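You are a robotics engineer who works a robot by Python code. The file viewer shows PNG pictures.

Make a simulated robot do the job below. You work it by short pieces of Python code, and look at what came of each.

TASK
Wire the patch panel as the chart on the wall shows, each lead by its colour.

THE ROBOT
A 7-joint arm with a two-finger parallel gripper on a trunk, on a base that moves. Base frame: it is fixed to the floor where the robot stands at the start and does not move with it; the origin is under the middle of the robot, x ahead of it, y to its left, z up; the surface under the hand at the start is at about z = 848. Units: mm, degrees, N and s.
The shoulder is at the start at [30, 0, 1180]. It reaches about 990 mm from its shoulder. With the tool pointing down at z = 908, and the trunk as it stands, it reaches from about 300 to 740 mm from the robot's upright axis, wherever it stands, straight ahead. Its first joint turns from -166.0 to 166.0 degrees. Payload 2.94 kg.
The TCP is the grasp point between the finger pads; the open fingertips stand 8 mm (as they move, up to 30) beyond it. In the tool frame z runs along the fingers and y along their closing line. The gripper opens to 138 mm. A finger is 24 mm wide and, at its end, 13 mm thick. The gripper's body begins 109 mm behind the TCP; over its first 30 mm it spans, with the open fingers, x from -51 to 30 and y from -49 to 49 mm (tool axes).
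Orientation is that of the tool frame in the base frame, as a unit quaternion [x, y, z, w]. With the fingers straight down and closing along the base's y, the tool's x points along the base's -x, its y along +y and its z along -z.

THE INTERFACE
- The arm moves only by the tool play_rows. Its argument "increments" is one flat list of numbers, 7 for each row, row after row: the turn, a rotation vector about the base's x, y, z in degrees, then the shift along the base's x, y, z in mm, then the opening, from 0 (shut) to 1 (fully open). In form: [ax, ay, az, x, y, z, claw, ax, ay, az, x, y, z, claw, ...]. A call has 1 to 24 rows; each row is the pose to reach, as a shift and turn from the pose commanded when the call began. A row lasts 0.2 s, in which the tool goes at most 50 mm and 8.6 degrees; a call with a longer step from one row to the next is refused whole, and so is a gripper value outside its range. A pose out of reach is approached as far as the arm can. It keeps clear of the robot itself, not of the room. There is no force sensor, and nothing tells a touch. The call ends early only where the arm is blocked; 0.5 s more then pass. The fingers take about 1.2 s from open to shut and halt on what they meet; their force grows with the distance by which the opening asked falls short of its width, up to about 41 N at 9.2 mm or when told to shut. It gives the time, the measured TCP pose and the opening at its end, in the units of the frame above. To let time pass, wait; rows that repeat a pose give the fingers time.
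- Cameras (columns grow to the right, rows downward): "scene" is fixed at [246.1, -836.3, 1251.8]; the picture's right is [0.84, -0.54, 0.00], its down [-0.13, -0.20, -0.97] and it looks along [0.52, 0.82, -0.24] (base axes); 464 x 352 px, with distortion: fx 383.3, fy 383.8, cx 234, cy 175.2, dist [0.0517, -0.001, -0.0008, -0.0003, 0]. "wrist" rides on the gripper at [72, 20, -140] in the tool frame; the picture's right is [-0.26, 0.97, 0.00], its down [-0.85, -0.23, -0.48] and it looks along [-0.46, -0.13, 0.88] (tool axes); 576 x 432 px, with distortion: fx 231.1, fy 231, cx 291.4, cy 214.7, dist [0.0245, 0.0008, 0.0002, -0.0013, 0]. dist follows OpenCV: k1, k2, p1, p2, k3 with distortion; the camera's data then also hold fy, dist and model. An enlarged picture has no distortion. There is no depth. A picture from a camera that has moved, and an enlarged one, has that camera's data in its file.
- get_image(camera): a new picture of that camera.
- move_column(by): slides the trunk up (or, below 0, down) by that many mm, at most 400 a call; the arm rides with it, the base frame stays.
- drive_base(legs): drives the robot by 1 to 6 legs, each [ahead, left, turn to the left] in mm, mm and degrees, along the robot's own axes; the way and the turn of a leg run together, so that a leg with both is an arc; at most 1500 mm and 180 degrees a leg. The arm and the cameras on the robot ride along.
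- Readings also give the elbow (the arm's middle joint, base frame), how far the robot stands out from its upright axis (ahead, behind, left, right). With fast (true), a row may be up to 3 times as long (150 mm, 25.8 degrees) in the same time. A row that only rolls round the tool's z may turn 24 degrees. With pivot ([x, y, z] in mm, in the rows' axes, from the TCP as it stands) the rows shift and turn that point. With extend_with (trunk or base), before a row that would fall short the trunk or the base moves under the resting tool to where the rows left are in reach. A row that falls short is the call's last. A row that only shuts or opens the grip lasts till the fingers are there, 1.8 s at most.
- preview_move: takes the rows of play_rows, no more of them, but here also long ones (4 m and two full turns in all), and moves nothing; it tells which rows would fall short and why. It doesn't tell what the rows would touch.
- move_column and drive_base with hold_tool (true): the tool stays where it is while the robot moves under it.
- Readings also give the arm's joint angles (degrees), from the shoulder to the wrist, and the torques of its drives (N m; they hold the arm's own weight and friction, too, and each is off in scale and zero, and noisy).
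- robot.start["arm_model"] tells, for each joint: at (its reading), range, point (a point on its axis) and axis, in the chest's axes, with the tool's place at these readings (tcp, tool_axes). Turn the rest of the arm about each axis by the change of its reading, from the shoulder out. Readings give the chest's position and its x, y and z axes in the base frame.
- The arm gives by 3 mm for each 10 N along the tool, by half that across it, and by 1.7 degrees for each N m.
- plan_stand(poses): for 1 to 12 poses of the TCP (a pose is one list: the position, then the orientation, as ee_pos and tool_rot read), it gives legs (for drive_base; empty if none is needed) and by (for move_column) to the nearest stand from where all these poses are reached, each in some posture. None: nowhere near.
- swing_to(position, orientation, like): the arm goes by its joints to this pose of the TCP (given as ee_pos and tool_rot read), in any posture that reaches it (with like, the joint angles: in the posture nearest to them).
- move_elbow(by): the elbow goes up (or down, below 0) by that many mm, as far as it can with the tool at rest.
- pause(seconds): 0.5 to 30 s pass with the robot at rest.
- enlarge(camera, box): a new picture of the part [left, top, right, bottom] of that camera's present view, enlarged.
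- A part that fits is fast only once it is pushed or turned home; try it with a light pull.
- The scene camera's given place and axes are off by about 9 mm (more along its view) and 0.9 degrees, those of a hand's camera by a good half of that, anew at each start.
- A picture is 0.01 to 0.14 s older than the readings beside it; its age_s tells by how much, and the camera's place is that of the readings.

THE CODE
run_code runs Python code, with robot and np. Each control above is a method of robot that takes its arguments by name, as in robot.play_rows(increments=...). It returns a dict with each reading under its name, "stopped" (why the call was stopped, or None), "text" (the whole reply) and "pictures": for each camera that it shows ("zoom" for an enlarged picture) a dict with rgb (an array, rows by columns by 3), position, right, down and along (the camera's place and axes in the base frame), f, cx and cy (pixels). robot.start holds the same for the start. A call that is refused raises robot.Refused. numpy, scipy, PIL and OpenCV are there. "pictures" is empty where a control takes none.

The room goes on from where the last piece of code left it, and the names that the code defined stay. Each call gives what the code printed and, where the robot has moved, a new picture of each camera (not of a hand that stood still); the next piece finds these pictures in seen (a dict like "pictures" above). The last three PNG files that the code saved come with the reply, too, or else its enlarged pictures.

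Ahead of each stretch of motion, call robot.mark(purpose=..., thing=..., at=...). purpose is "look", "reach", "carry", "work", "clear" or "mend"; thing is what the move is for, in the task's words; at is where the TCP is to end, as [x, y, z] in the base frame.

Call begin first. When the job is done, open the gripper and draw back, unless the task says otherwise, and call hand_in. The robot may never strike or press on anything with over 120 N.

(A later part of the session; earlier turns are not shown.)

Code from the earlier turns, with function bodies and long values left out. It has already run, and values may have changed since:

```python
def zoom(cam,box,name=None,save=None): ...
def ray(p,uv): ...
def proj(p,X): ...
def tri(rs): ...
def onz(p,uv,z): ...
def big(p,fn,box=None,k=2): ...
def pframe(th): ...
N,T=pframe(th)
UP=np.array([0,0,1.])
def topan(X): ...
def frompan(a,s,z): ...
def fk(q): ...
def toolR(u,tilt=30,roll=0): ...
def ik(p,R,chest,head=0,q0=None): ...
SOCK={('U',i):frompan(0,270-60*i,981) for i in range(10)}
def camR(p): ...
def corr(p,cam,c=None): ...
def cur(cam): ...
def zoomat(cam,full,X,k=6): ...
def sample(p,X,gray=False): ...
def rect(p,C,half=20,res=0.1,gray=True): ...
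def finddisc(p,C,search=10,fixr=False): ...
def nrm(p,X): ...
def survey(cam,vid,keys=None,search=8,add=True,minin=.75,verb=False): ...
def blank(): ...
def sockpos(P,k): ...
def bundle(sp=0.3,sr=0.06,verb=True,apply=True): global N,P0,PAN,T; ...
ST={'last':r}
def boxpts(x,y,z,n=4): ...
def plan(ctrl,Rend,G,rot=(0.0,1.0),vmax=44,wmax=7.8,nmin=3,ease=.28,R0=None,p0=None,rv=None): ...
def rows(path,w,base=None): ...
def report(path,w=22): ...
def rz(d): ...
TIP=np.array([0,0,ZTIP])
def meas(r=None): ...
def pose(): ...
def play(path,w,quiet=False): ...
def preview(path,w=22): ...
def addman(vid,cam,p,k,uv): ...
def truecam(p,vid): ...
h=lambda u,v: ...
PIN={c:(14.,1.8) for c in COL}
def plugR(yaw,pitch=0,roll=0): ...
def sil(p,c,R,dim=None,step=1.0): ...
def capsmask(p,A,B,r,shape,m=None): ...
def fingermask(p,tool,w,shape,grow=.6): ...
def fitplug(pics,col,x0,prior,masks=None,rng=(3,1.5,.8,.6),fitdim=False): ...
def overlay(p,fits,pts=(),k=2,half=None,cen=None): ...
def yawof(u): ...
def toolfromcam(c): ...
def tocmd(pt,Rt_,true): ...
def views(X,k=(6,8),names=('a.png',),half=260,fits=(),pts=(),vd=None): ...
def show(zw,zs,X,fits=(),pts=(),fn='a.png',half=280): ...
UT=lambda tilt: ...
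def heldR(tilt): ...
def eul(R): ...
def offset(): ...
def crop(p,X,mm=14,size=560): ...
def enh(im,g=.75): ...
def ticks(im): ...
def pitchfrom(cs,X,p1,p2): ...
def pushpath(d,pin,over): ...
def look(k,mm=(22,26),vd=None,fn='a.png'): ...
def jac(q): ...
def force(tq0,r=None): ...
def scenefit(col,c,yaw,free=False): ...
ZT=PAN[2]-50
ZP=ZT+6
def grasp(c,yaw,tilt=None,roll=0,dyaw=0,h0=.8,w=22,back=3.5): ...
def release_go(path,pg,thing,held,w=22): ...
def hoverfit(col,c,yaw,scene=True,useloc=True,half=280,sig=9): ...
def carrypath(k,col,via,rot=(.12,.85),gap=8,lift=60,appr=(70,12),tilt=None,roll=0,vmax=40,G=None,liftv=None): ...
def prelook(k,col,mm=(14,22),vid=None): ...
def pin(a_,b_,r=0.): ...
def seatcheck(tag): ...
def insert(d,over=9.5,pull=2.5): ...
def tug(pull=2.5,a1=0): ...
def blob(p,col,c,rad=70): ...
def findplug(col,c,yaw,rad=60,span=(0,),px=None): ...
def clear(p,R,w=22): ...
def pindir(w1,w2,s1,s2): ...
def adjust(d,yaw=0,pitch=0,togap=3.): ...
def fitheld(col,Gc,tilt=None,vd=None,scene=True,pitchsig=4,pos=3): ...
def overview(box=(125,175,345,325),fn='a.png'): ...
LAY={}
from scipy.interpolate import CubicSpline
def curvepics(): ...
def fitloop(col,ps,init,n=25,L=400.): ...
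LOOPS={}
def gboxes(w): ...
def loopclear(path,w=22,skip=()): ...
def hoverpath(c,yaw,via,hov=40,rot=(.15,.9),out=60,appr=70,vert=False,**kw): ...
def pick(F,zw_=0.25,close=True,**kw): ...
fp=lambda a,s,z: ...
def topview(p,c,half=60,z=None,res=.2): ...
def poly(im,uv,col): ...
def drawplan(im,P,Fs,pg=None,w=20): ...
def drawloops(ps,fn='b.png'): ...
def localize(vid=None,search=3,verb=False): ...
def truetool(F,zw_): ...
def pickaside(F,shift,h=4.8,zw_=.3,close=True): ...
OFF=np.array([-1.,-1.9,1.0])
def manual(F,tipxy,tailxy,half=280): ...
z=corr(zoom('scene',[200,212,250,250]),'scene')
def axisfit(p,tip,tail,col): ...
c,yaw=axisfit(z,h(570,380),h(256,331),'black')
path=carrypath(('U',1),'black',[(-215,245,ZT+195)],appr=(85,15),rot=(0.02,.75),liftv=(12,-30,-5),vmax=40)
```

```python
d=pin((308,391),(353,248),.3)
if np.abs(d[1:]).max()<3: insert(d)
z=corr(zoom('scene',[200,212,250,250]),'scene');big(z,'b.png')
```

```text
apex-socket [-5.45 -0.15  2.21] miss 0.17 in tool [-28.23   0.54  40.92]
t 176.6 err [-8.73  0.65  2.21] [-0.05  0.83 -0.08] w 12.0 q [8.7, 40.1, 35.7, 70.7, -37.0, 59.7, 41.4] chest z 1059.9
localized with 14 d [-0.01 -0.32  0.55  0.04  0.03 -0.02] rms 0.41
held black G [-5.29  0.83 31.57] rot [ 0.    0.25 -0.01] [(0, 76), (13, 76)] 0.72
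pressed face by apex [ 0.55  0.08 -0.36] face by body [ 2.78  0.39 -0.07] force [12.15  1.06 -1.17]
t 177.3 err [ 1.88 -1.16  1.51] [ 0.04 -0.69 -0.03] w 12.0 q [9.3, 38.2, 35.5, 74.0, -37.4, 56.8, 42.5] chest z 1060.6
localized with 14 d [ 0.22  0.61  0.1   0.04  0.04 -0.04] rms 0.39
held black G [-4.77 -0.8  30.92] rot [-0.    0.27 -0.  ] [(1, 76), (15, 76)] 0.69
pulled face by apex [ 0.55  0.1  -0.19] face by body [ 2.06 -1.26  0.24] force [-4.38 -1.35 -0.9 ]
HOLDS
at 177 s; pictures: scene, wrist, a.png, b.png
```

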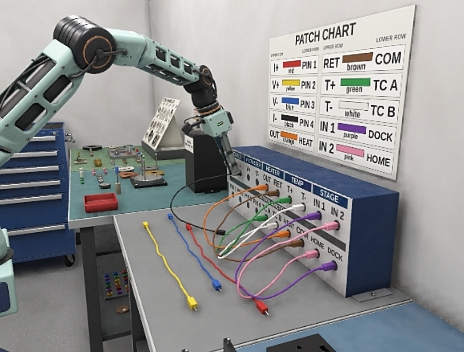

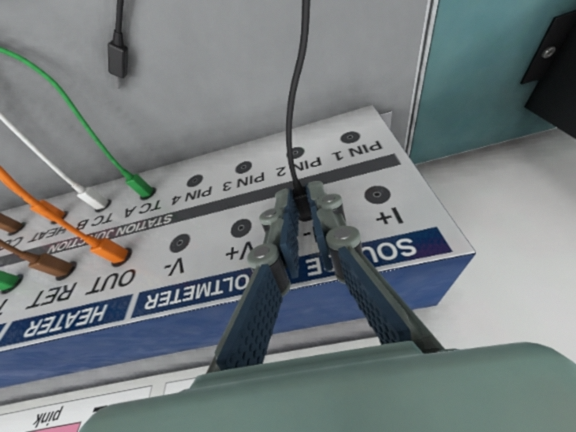

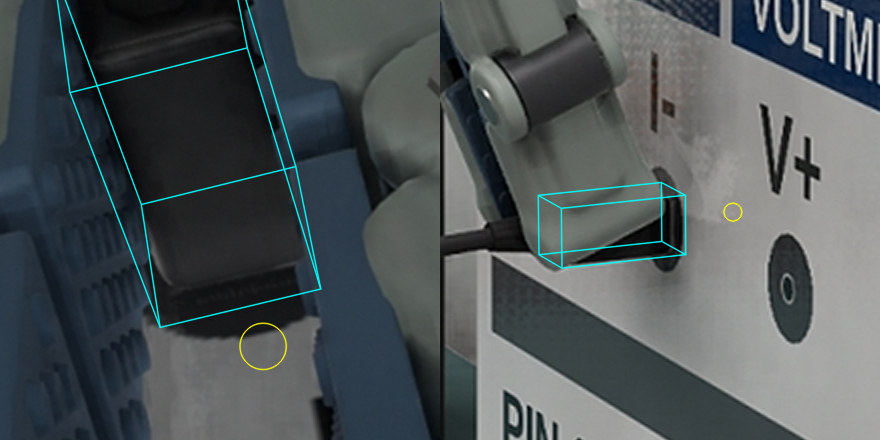

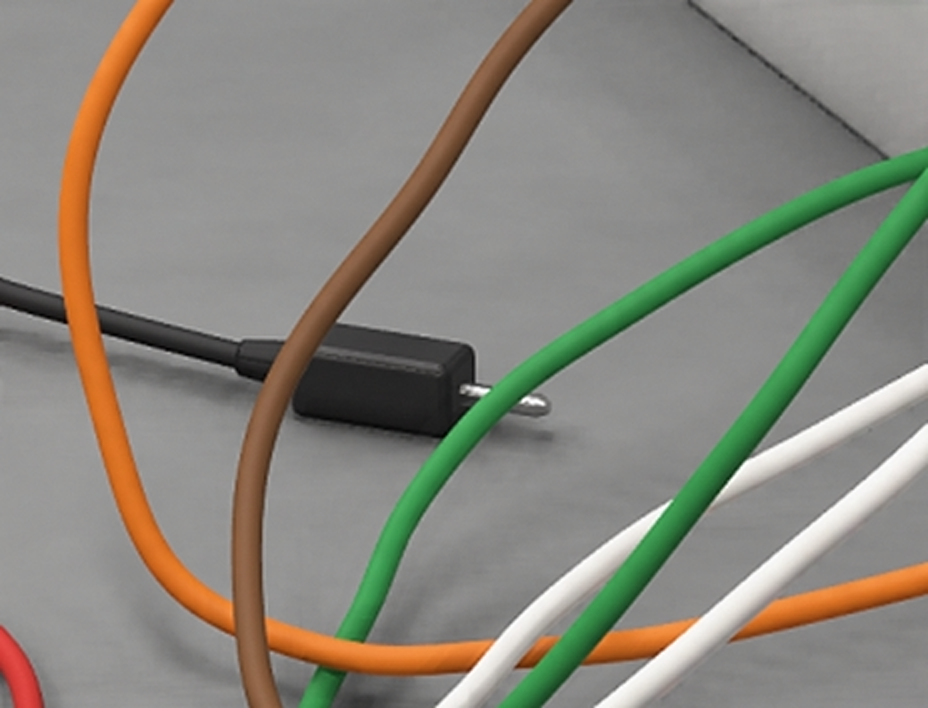

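```python
c,yaw=axisfit(z,h(551,406),h(236,353),'black');KW=dict(w=22)
path,pg=hoverpath(c,yaw,[(-95,165,ZT+185)],rot=(.15,.8),appr=55,out=55,vert=False,hov=38,**KW)
r=release_go(path,pg,'black lead','black lead',w=22)
F=hoverfit('black',c,yaw)
```

```text
black [-112.84   79.78  855.56] yaw -45.69801608965017 len 51.49396016152232
11 rows; clearance (panel,table): {'body': [92.0, 158.0], 'wrist': [128.0, 218.0], 'cam': [157.0, 153.0], 'fing': [12.0, 35.0]}
[[-23.0, 211.0, 141.0], [-39.0, 206.0, 164.0], [-64.0, 188.0, 175.0], [-81.0, 173.0, 169.0], [-94.0, 160.0, 158.0], [-105.0, 148.0, 145.0], [-115.0, 136.0, 130.0], [-123.0, 122.0, 109.0], [-128.0, 106.0, 76.0], [-125.0, 96.0, 49.0], [-123.0, 93.0, 40.0]]
loops {'green': (46, 8, 'tip'), 'orange': (45, 8, 'fing'), 'white': (111, 8, 'tip'), 'brown': (92, 8, 'fing'), 'purple': (262, 8, 'fing'), 'pink': (289, 8, 'tip')}
loops {'green': (30, 0, 'tip'), 'orange': (42, 0, 'fing'), 'white': (99, 0, 'fing'), 'brown': (89, 0, 'fing'), 'purple': (253, 0, 'fing'), 'pink': (277, 0, 'fing')}
t 180.7 err [ 0.16 -2.21  1.4 ] [-0.01 -0.03  0.18] w 21.3 q [5.2, 29.4, 21.4, 100.6, -41.3, 50.8, 94.8] chest z 1059.4
localized with 9 d [-0.99  0.22  0.31 -0.    0.01 -0.04] rms 0.55
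black wrist [-113.3    79.74  855.56] yaw -44.8 [(52, 76)] 0.56 free z -6.6
  both [-113.2    79.63  855.39] [(51, 76), (59, 76)] 0.49
  tool-cmd [-1.61 -2.18  2.71] [-0.09 -0.1   0.28]
at 181 s; pictures: scene, wrist, a.png
```

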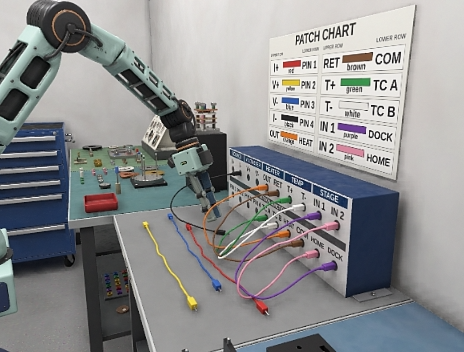

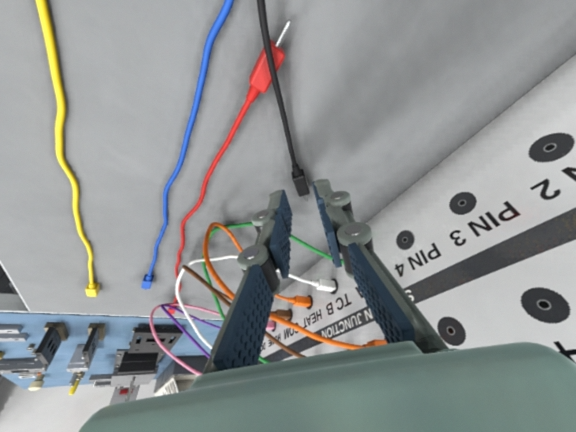

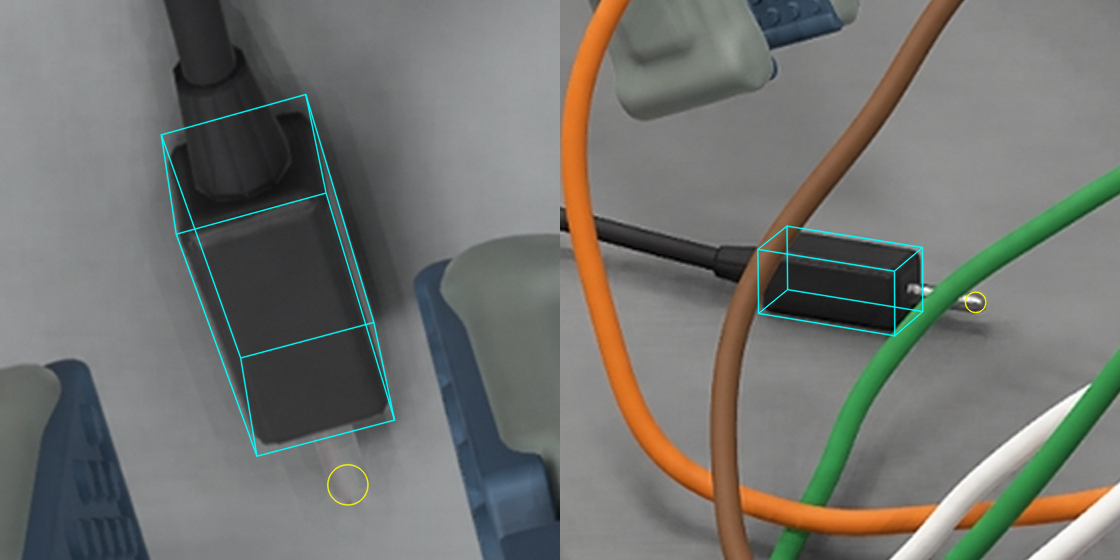

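```python
pick(F,zw_=.85,w=22)
OFFI=np.array([-.8,-1.5,2.2])
path=carrypath(('L',3),'black',[],appr=(60,8),rot=(.12,.8),liftv=(-5,6,45));loopclear(path,12)
robot.mark(purpose='carry',thing='black lead to PIN 4',at=path[-1][0].tolist())
if 11<ST['last']['width']<13:
    r=play(path,0);prelook(('L',3),'black',vid='w18')
overview((130,150,310,290),'b.png')
```

```text
4 rows; clearance (panel,table): {'body': [93.0, 121.0], 'wrist': [109.0, 181.0], 'cam': [174.0, 117.0], 'fing': [89.0, -2.0]}
dz -0.26 G [-1.77 -0.   29.96]
t 182.7 err [-1.91 -1.54  1.56] [-0.19 -0.16 -0.02] w 12.0 q [5.9, 33.5, 20.6, 101.1, -45.1, 46.9, 97.1] chest z 1059.1
9 rows; clearance (panel,table): {'body': [40.0, 131.0], 'wrist': [93.0, 191.0], 'cam': [155.0, 127.0], 'fing': [25.0, 8.0]}
[[-113.0, 84.0, 13.0], [-111.0, 86.0, 28.0], [-106.0, 88.0, 39.0], [-98.0, 89.0, 45.0], [-89.0, 90.0, 49.0], [-78.0, 91.0, 50.0], [-65.0, 91.0, 51.0], [-44.0, 92.0, 49.0], [-34.0, 92.0, 48.0]]
loops {'green': (35, 1, 'tip'), 'orange': (30, 7, 'fing'), 'white': (93, 8, 'fing'), 'brown': (83, 8, 'body'), 'purple': (248, 8, 'body'), 'pink': (271, 7, 'fing')}
t 185.0 err [-0.33 -1.95  0.93] [ 0.   -0.1  -0.16] w 12.0 q [25.0, 36.0, 36.1, 93.5, -40.3, 40.0, 39.5] chest z 1058.9
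localized with 15 d [ 0.1  -0.43 -0.02  0.01  0.01 -0.03] rms 0.34
held black G [-2.86  0.29 29.33] rot [ 0.01  0.04 -0.01] [(10, 76), (0, 76)] 0.23
apex by body fit [-7.98 -0.33  0.43] px [[291. 335.]] [[328. 270.]]
tool-cmd [-1.16 -2.02  1.56] [ 0.02 -0.11 -0.09]
at 185 s; pictures: scene, wrist, a.png, b.png
```

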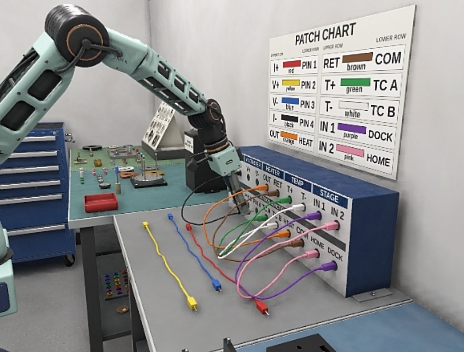

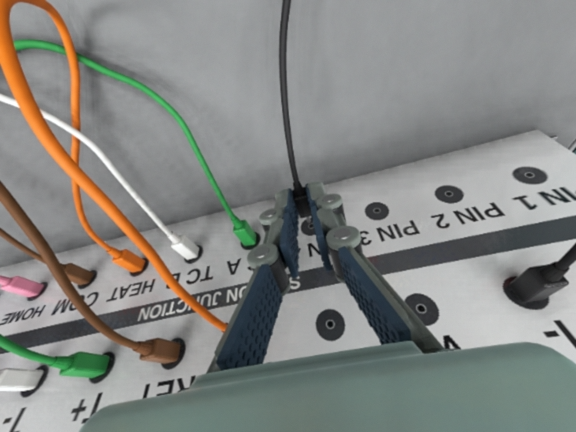

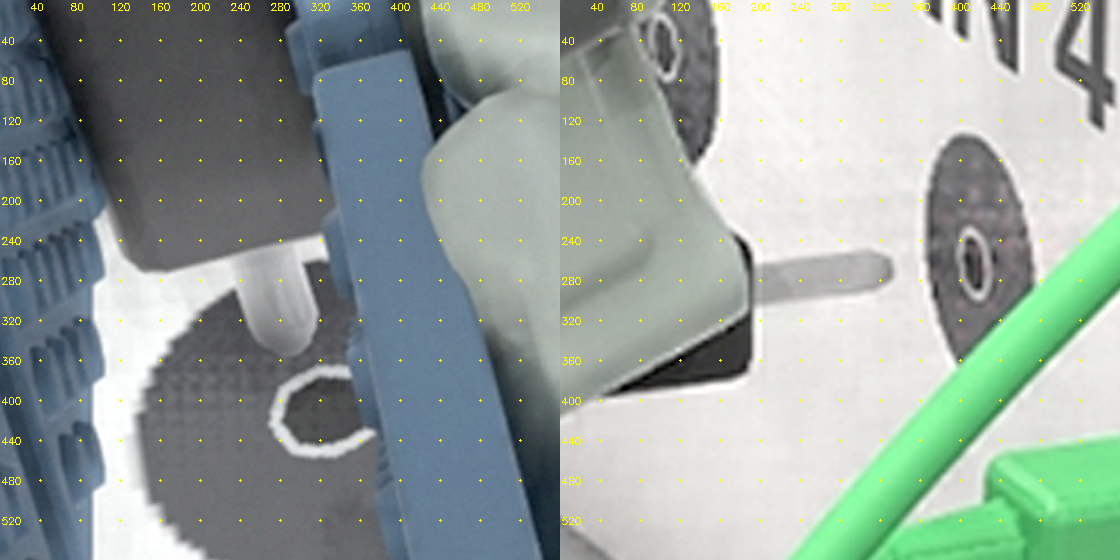

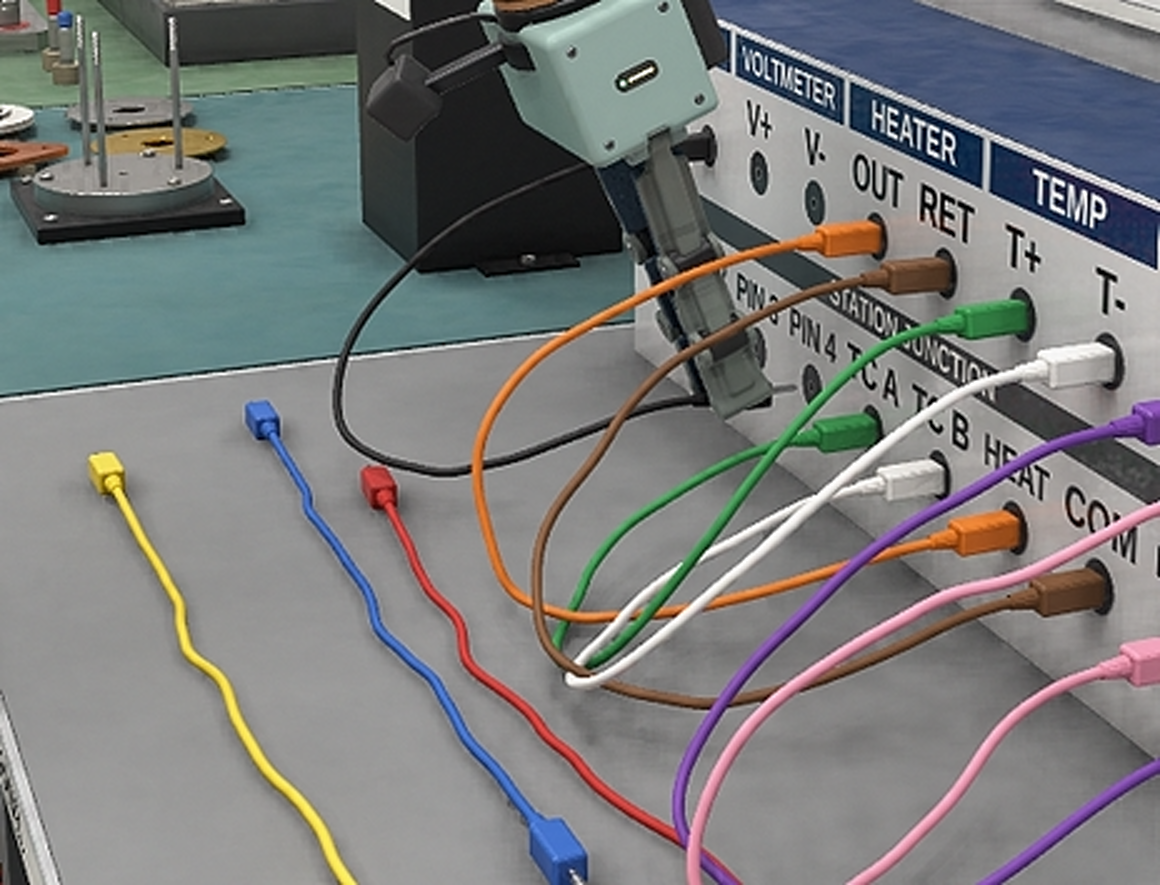

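```python
d=pin((289,348),(332,270),.3)
ST['Fh']['G']=np.array([-2.3,.4,29.6])
if np.abs(d[1:]).max()<3: insert(d)
z=corr(zoom('scene',[165,175,260,247]),'scene');big(z,'b.png')
```

```text
apex-socket [-7.33 -0.58  0.66] miss 0.24 in tool [-28.14   0.05  39.27]
t 186.6 err [-9.18  0.1   0.99] [-0.1   1.06 -0.33] w 12.0 q [23.4, 40.1, 35.7, 86.5, -39.7, 44.0, 37.0] chest z 1059.6
localized with 11 d [-0.19 -0.55  0.12  0.11 -0.13  0.02] rms 0.36
held black G [-2.3  0.4 29.6] rot [ 0. -0. -0.] [(0, 76), (0, 76)] 0.0
pressed face by apex [ 0.29 -0.07 -0.18] face by body [-0.29  0.32 -0.69] force [11.84  0.61  1.63]
t 187.3 err [ 3.13 -1.3   1.39] [-0.1  -0.23 -0.3 ] w 12.0 q [24.6, 39.3, 36.9, 88.7, -41.8, 42.2, 39.1] chest z 1059.2
localized with 12 d [ 1.02 -1.8   1.14  0.03  0.01 -0.09] rms 0.35
held black G [-2.3  0.4 29.6] rot [-0. -0.  0.] [(0, 76), (0, 76)] 0.0
pulled face by apex [ 0.33 -0.08 -0.02] face by body [-0.24  0.32 -0.82] force [-3.07  0.98  1.78]
HOLDS
at 187 s; pictures: scene, wrist, a.png, b.png
```

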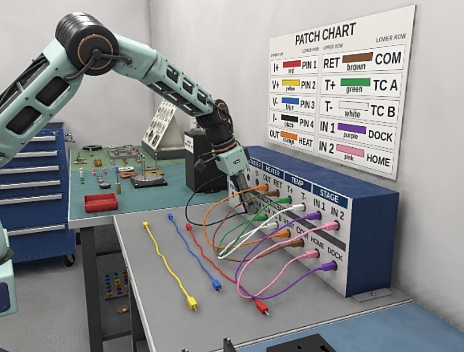

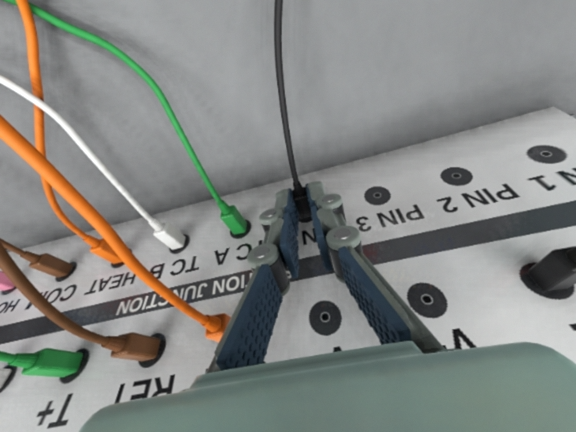

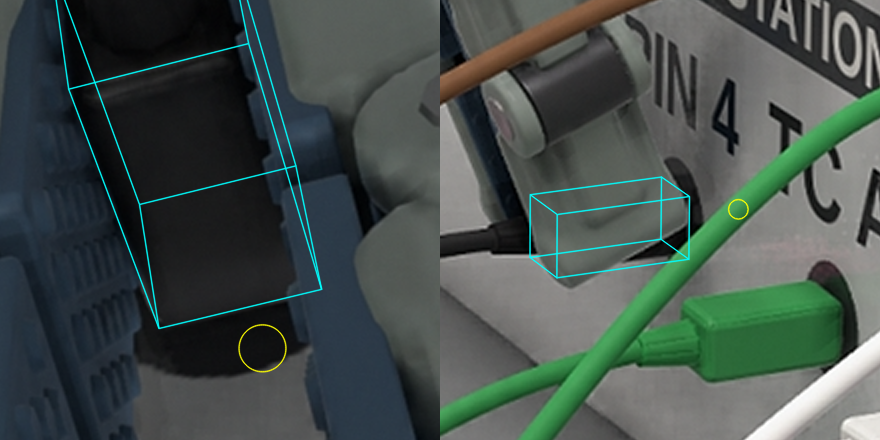

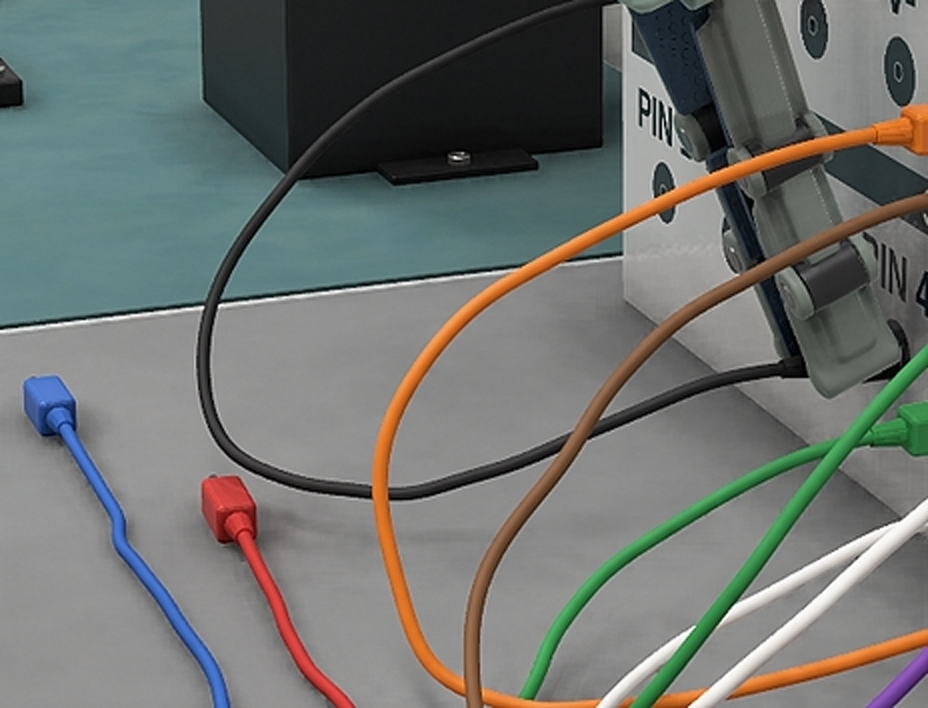

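```python
F,zs=findplug('red',LAY[('red','L')]['c'],LAY[('red','L')]['x'][3],rad=25);c=F['c'].copy();yaw=F['x'][3];KW=dict(w=19)
LOOPS['black']=np.array([frompan(a,s,z+ZT) for a,s,z in[(-36,90,50),(-80,92,42),(-120,100,28),(-155,120,16),(-178,150,24),(-182,185,52),(-160,205,85),(-100,212,118),(-36,210,135)]])
pg,Rg=grasp(c,yaw);Hh=pg+Rg@TIP+UP*45-N*28-OFF;pc,Rc=pose();t0=pc+Rc@TIP;ST['vert']=True
path=plan([t0-Rc[:,2]*70,fp(-150,105,150),Hh+UP*65-N*12-T*12,Hh],Rg,TIP,rot=(.25,.88));report(path);loopclear(path[2:],19);print([(topan(p+R@TIP)-[0,0,ZT]).round(0).tolist() for p,R in path])
r=release_go(path,pg,'red lead','black lead',w=19)
F=hoverfit('red',c,yaw,half=400)
```

```text
red [-183.73  152.78  855.56] yaw to N 85.8 0.16 [(65, 76)]
16 rows; clearance (panel,table): {'body': [26.0, 167.0], 'wrist': [88.0, 228.0], 'cam': [141.0, 163.0], 'fing': [10.0, 45.0]}
loops {'green': (73, 0, 'tip'), 'orange': (32, 0, 'fing'), 'white': (119, 0, 'tip'), 'brown': (85, 0, 'fing'), 'purple': (222, 13, 'cam'), 'pink': (261, 13, 'cam'), 'black': (16, 13, 'tip')}
[[-22.0, 92.0, 56.0], [-38.0, 93.0, 83.0], [-67.0, 96.0, 110.0], [-86.0, 99.0, 120.0], [-102.0, 102.0, 126.0], [-116.0, 105.0, 129.0], [-130.0, 108.0, 131.0], [-142.0, 111.0, 131.0], [-155.0, 115.0, 131.0], [-168.0, 119.0, 129.0], [-180.0, 124.0, 126.0], [-193.0, 129.0, 119.0], [-204.0, 136.0, 108.0], [-212.0, 144.0, 88.0], [-213.0, 151.0, 60.0], [-211.0, 153.0, 49.0]]
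t 191.6 err [-1.84 -1.26  0.13] [ 0.02 -0.03  0.03] w 18.8 q [58.1, 45.0, 74.4, 110.5, -30.3, 49.0, -49.9] chest z 1059.3
localized with 6 d [ 0.6   1.5   0.54 -0.05  0.05 -0.04] rms 0.32
red wrist [-183.87  152.74  855.56] yaw 85.6 [(68, 76)] 0.18 free z -0.4
  both [-183.79  152.93  855.33] [(68, 76), (67, 76)] 0.18
  tool-cmd [-2.35 -1.08  1.05] [0.12 0.09 0.08]
at 192 s; pictures: scene, wrist, a.png
```

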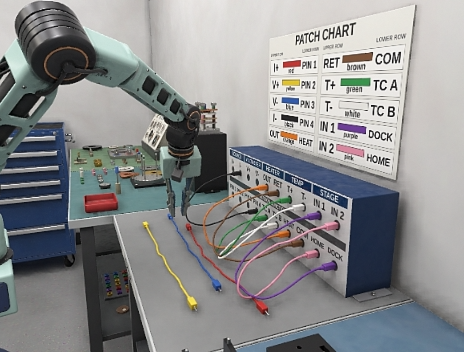

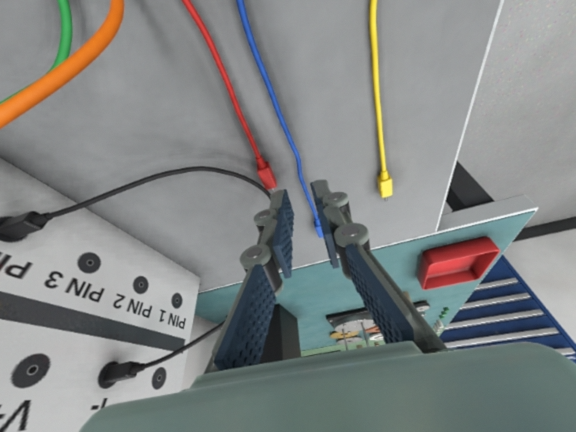

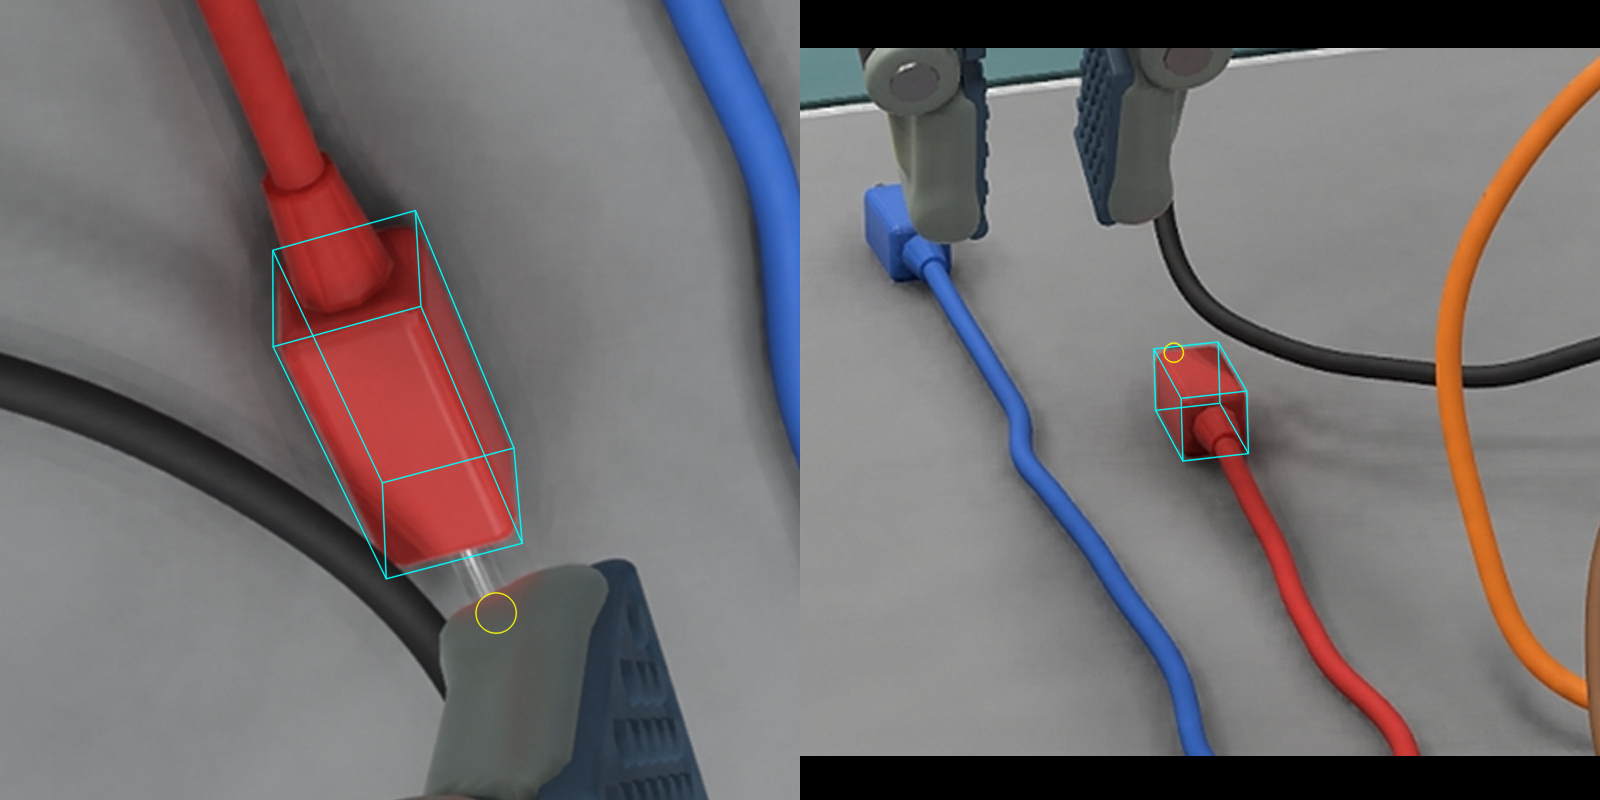

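```python
vd=localize();wf=truecam(cur('wrist'),vd)
poly_s=np.array([(780,370),(700,384),(600,430),(500,468),(420,492),(380,492),(320,487),(260,468),(222,440),(205,400),(203,350),(215,295),(245,235),(290,180),(340,128),(400,82),(500,35)],float)
ps_=CubicSpline(np.arange(len(poly_s)),poly_s)(np.linspace(0,len(poly_s)-1,500));rs=[ray(z,h(*q)) for q in ps_]
for uv in[(100,199),(130,186),(170,172),(205,168),(240,176),(255,183),(266,192),(190,344)]:
    rw=ray(wf,uv);res=[tri([rw,q]) for q in rs];e=np.array([a[1][0] for a in res])
    ii=[i for i in range(1,499) if e[i]<=e[i-1] and e[i]<=e[i+1] and e[i]<1.5]
    print(uv,[((topan(res[i][0])-[0,0,ZT]).round(1).tolist(),round(e[i],1)) for i in ii])
blank()
```

```text
localized with 6 d [ 0.64  1.5   0.56 -0.05  0.05 -0.04] rms 0.32
(100, 199) [([-72.6, 95.1, 42.8], np.float64(0.1)), ([-191.9, 38.0, 141.6], np.float64(0.0))]
(130, 186) [([-92.7, 98.1, 34.7], np.float64(0.2)), ([-195.4, 40.1, 137.0], np.float64(0.1))]
(170, 172) [([-121.5, 103.5, 25.6], np.float64(0.1)), ([-200.1, 44.3, 129.9], np.float64(0.0))]
(205, 168) [([-144.2, 114.9, 18.6], np.float64(0.0)), ([-203.6, 52.0, 121.0], np.float64(0.1))]
(240, 176) [([-165.8, 134.4, 17.7], np.float64(0.1)), ([-204.8, 69.7, 106.1], np.float64(0.0))]
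(255, 183) [([-174.5, 146.1, 18.9], np.float64(0.1)), ([-203.9, 85.3, 93.9], np.float64(0.0))]
(266, 192) [([-179.6, 159.3, 20.4], np.float64(0.0)), ([-200.8, 106.6, 78.9], np.float64(0.0))]
(190, 344) [([-81.5, 209.6, 124.6], np.float64(0.1))]
at 192 s; pictures: n.png
```

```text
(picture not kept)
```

```python
true,c=truetool(F,.85);pg,Rg=grasp(c,F['x'][3]);pcg,Rcg=tocmd(pg,Rg,true);tip=pcg+Rcg@TIP;u=F['R'][:,0];ST['G']=Rg.T@(c-pg)
path=plan([tip-u*36+UP*34,tip-u*44+UP*2,tip-u*30+UP*.3,tip],Rcg,TIP,vmax=17,rot=(0,.5))
print([((p+R@TIP-tip)@F['R']).round(1).tolist() for p,R in path])
LOOPS['black']=np.array([frompan(a,s,z+ZT) for a,s,z in[(-36,90,50),(-73,95,43),(-121,103,26),(-144,115,19),(-166,134,18),(-180,159,20),(-182,188,42),(-165,205,78),(-125,210,108),(-81,210,125),(-36,210,135)]])
for q in path: loopclear([q],19,skip=('green','white','brown','purple','pink'))
r=play(path,19)
F2=hoverfit('red',c,F['x'][3],half=400,sig=3);tl=F2['tool'];print(tl[1].T@(F2['c']-tl[0]))
```

```text
[[-4.5, 26.9, 44.1], [-12.9, 19.9, 40.8], [-23.8, 11.0, 35.0], [-33.6, 3.6, 26.2], [-38.8, 0.0, 12.7], [-30.3, -0.0, 1.8], [-15.2, -0.0, 0.3], [-3.8, -0.0, 0.0], [0.0, 0.0, 0.0]]
loops {'orange': (72, 0, 'body'), 'black': (26, 0, 'tip')}
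loops {'orange': (63, 0, 'body'), 'black': (25, 0, 'tip')}
loops {'orange': (50, 0, 'body'), 'black': (21, 0, 'tip')}
loops {'orange': (38, 0, 'body'), 'black': (14, 0, 'tip')}
loops {'orange': (23, 0, 'body'), 'black': (4, 0, 'tip')}
loops {'orange': (16, 0, 'body'), 'black': (-1, 0, 'tip')}
loops {'orange': (27, 0, 'body'), 'black': (-8, 0, 'tip')}
loops {'orange': (37, 0, 'body'), 'black': (-13, 0, 'tip')}
loops {'orange': (40, 0, 'body'), 'black': (-14, 0, 'tip')}
t 193.8 err [-0.33  0.32  2.05] [0.05 0.02 0.06] w 18.8 q [52.1, 50.6, 67.5, 106.1, -34.7, 46.8, -50.2] chest z 1061.1
localized with 3 d [ 1.09  1.46  0.61 -0.12 -0.03  0.02] rms 0.3
red wrist [-183.34  152.05  855.55] yaw 85.0 [(68, 76)] 0.73 free z -4.4
  both [-183.06  153.91  854.06] [(68, 76), (34, 76)] 0.59
  tool-cmd [-0.13 -1.44  2.09] [ 0.17 -0.03  0.27]
[-0.6   1.66 30.61]
at 194 s; pictures: scene, wrist, a.png
```

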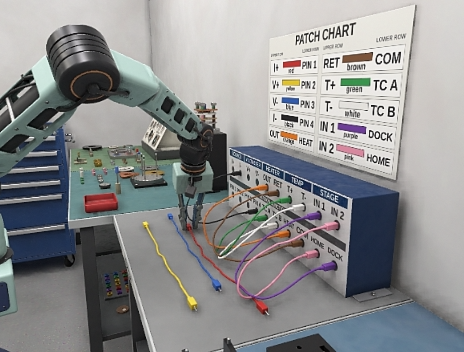

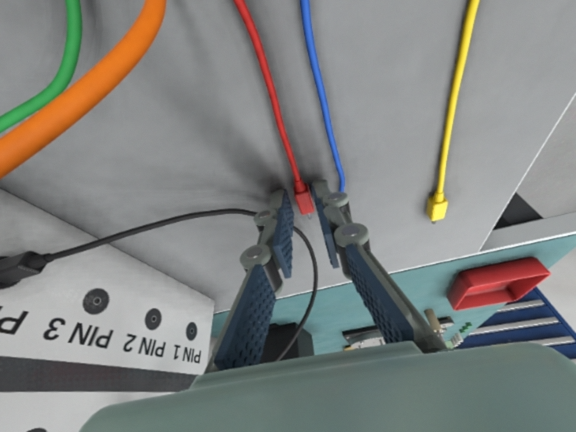

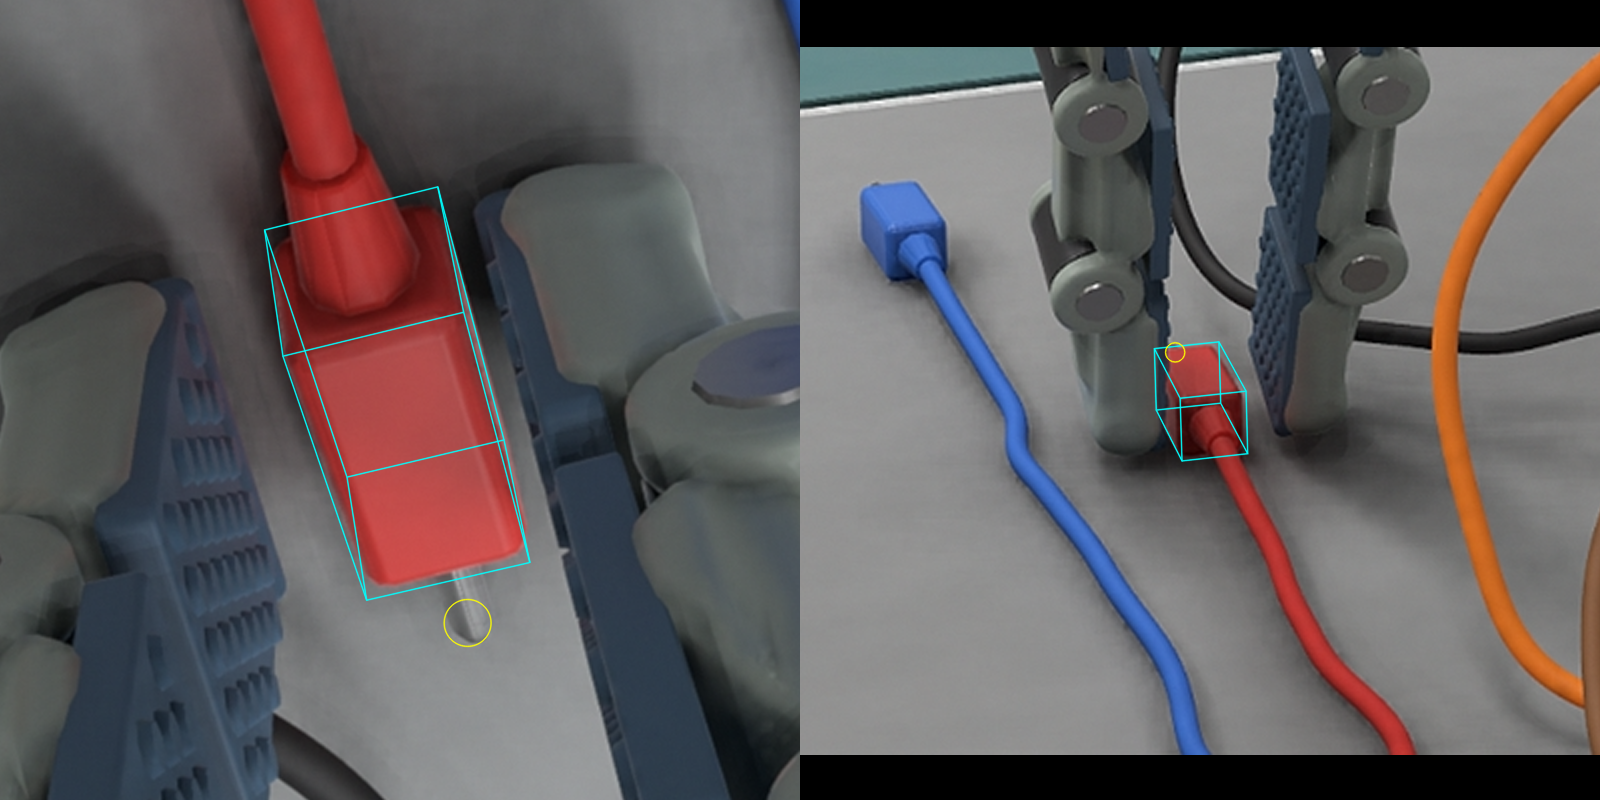

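```python
pc,Rc=pose();q=(pc+Rc[:,1]*1.4-UP*.8,Rc);r=play([q,q],[19,0]);ST['G']=np.array([-1.,0,30.])
G=ST['G'];pc,Rc=pose();g0=pc+Rc@G
path=plan([g0+UP*16-N*6,fp(-240,150,40),fp(-335,200,75),fp(-360,325,90)],toolR(rz(100)@N),G,vmax=34);report(path,12);loopclear(path[1:],12)
print([(topan(p+R@G)-[0,0,ZT]).round().tolist() for p,R in path])
robot.mark(purpose='carry',thing='red lead to PIN 1',at=(SOCK[('L',0)]-N*13-toolR(N)@G).tolist())
if 11<ST['last']['width']<13:
    r=play(path,0)
overview((110,165,330,315),'b.png')
```

```text
t 194.7 err [-0.08 -1.43  2.96] [ 0.12 -0.07  0.05] w 12.3 q [52.1, 50.5, 67.5, 106.5, -34.7, 46.4, -50.0] chest z 1061.1
11 rows; clearance (panel,table): {'body': [141.0, 128.0], 'wrist': [148.0, 188.0], 'cam': [192.0, 124.0], 'fing': [158.0, 6.0]}
loops {'green': (111, 0, 'cam'), 'orange': (55, 0, 'body'), 'white': (134, 0, 'cam'), 'brown': (86, 0, 'cam'), 'purple': (208, 0, 'cam'), 'pink': (248, 0, 'cam'), 'black': (7, 0, 'tip')}
[[-187.0, 154.0, 11.0], [-207.0, 154.0, 25.0], [-236.0, 159.0, 38.0], [-265.0, 169.0, 49.0], [-292.0, 184.0, 59.0], [-314.0, 207.0, 68.0], [-331.0, 234.0, 75.0], [-343.0, 263.0, 81.0], [-353.0, 294.0, 86.0], [-358.0, 317.0, 89.0], [-360.0, 325.0, 90.0]]
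t 197.4 err [ 0.61 -0.25  0.56] [-0.08 -0.15 -0.26] w 12.3 q [48.5, 39.7, 86.5, 122.4, -23.0, 38.9, -43.2] chest z 1061.3
at 197 s; pictures: scene, wrist, b.png
```

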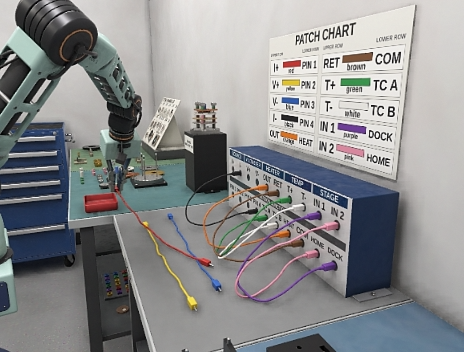

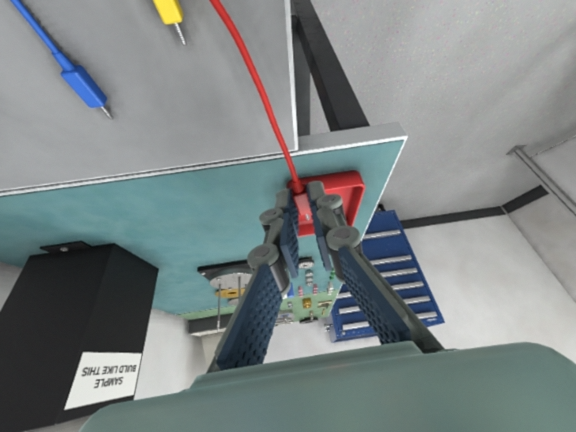

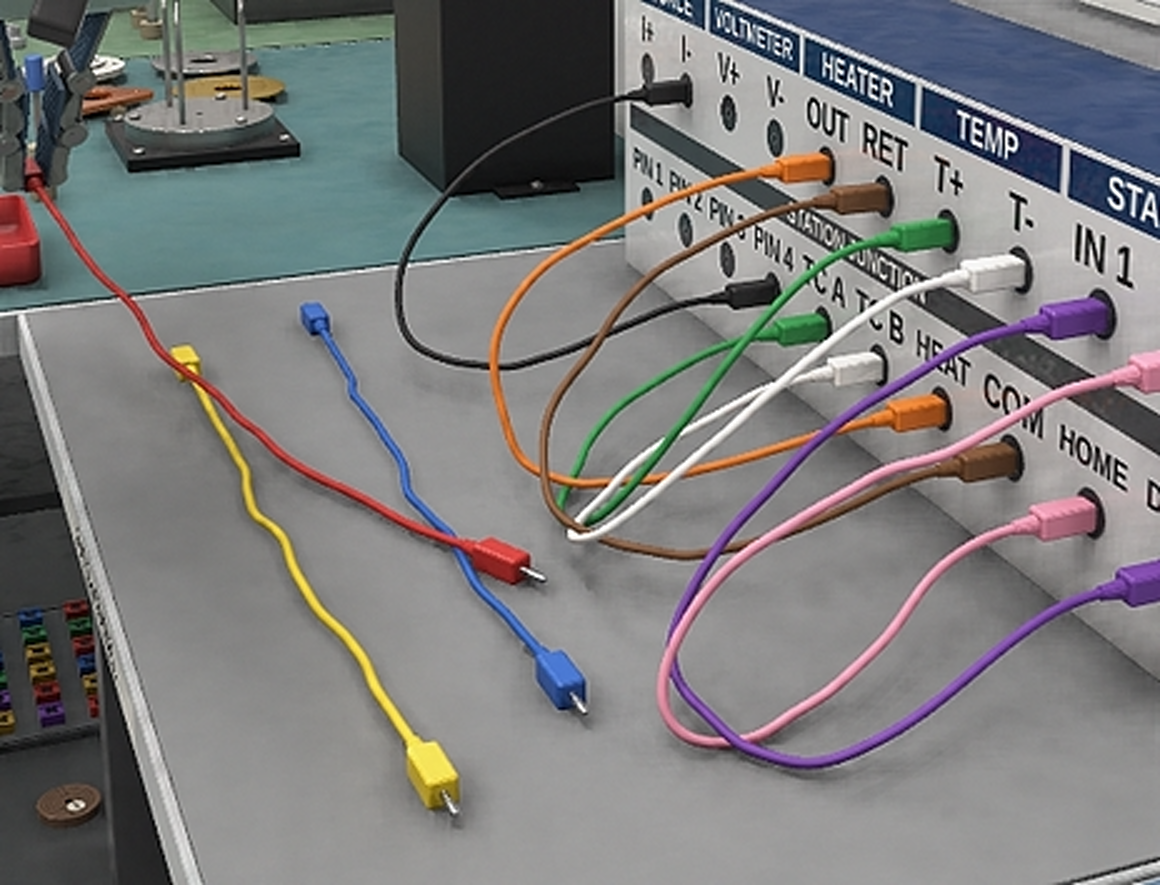

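```python
path=plan([fp(-385,345,140),fp(-395,340,210)],toolR(rz(96)@N),G,vmax=34);report(path,12);preview(path,0)
r=play(path,0)
overview((130,205,260,305),'b.png')
```

```text
6 rows; clearance (panel,table): {'body': [298.0, 202.0], 'wrist': [300.0, 256.0], 'cam': [328.0, 187.0], 'fing': [320.0, 90.0]}
every row is in reach
t 199.2 err [ 0.24 -2.6   2.66] [ 0.09 -0.19  0.12] w 12.3 q [61.1, 32.9, 109.1, 116.2, -14.7, 51.8, -35.0] chest z 1059.3
at 199 s; pictures: scene, wrist, b.png
```

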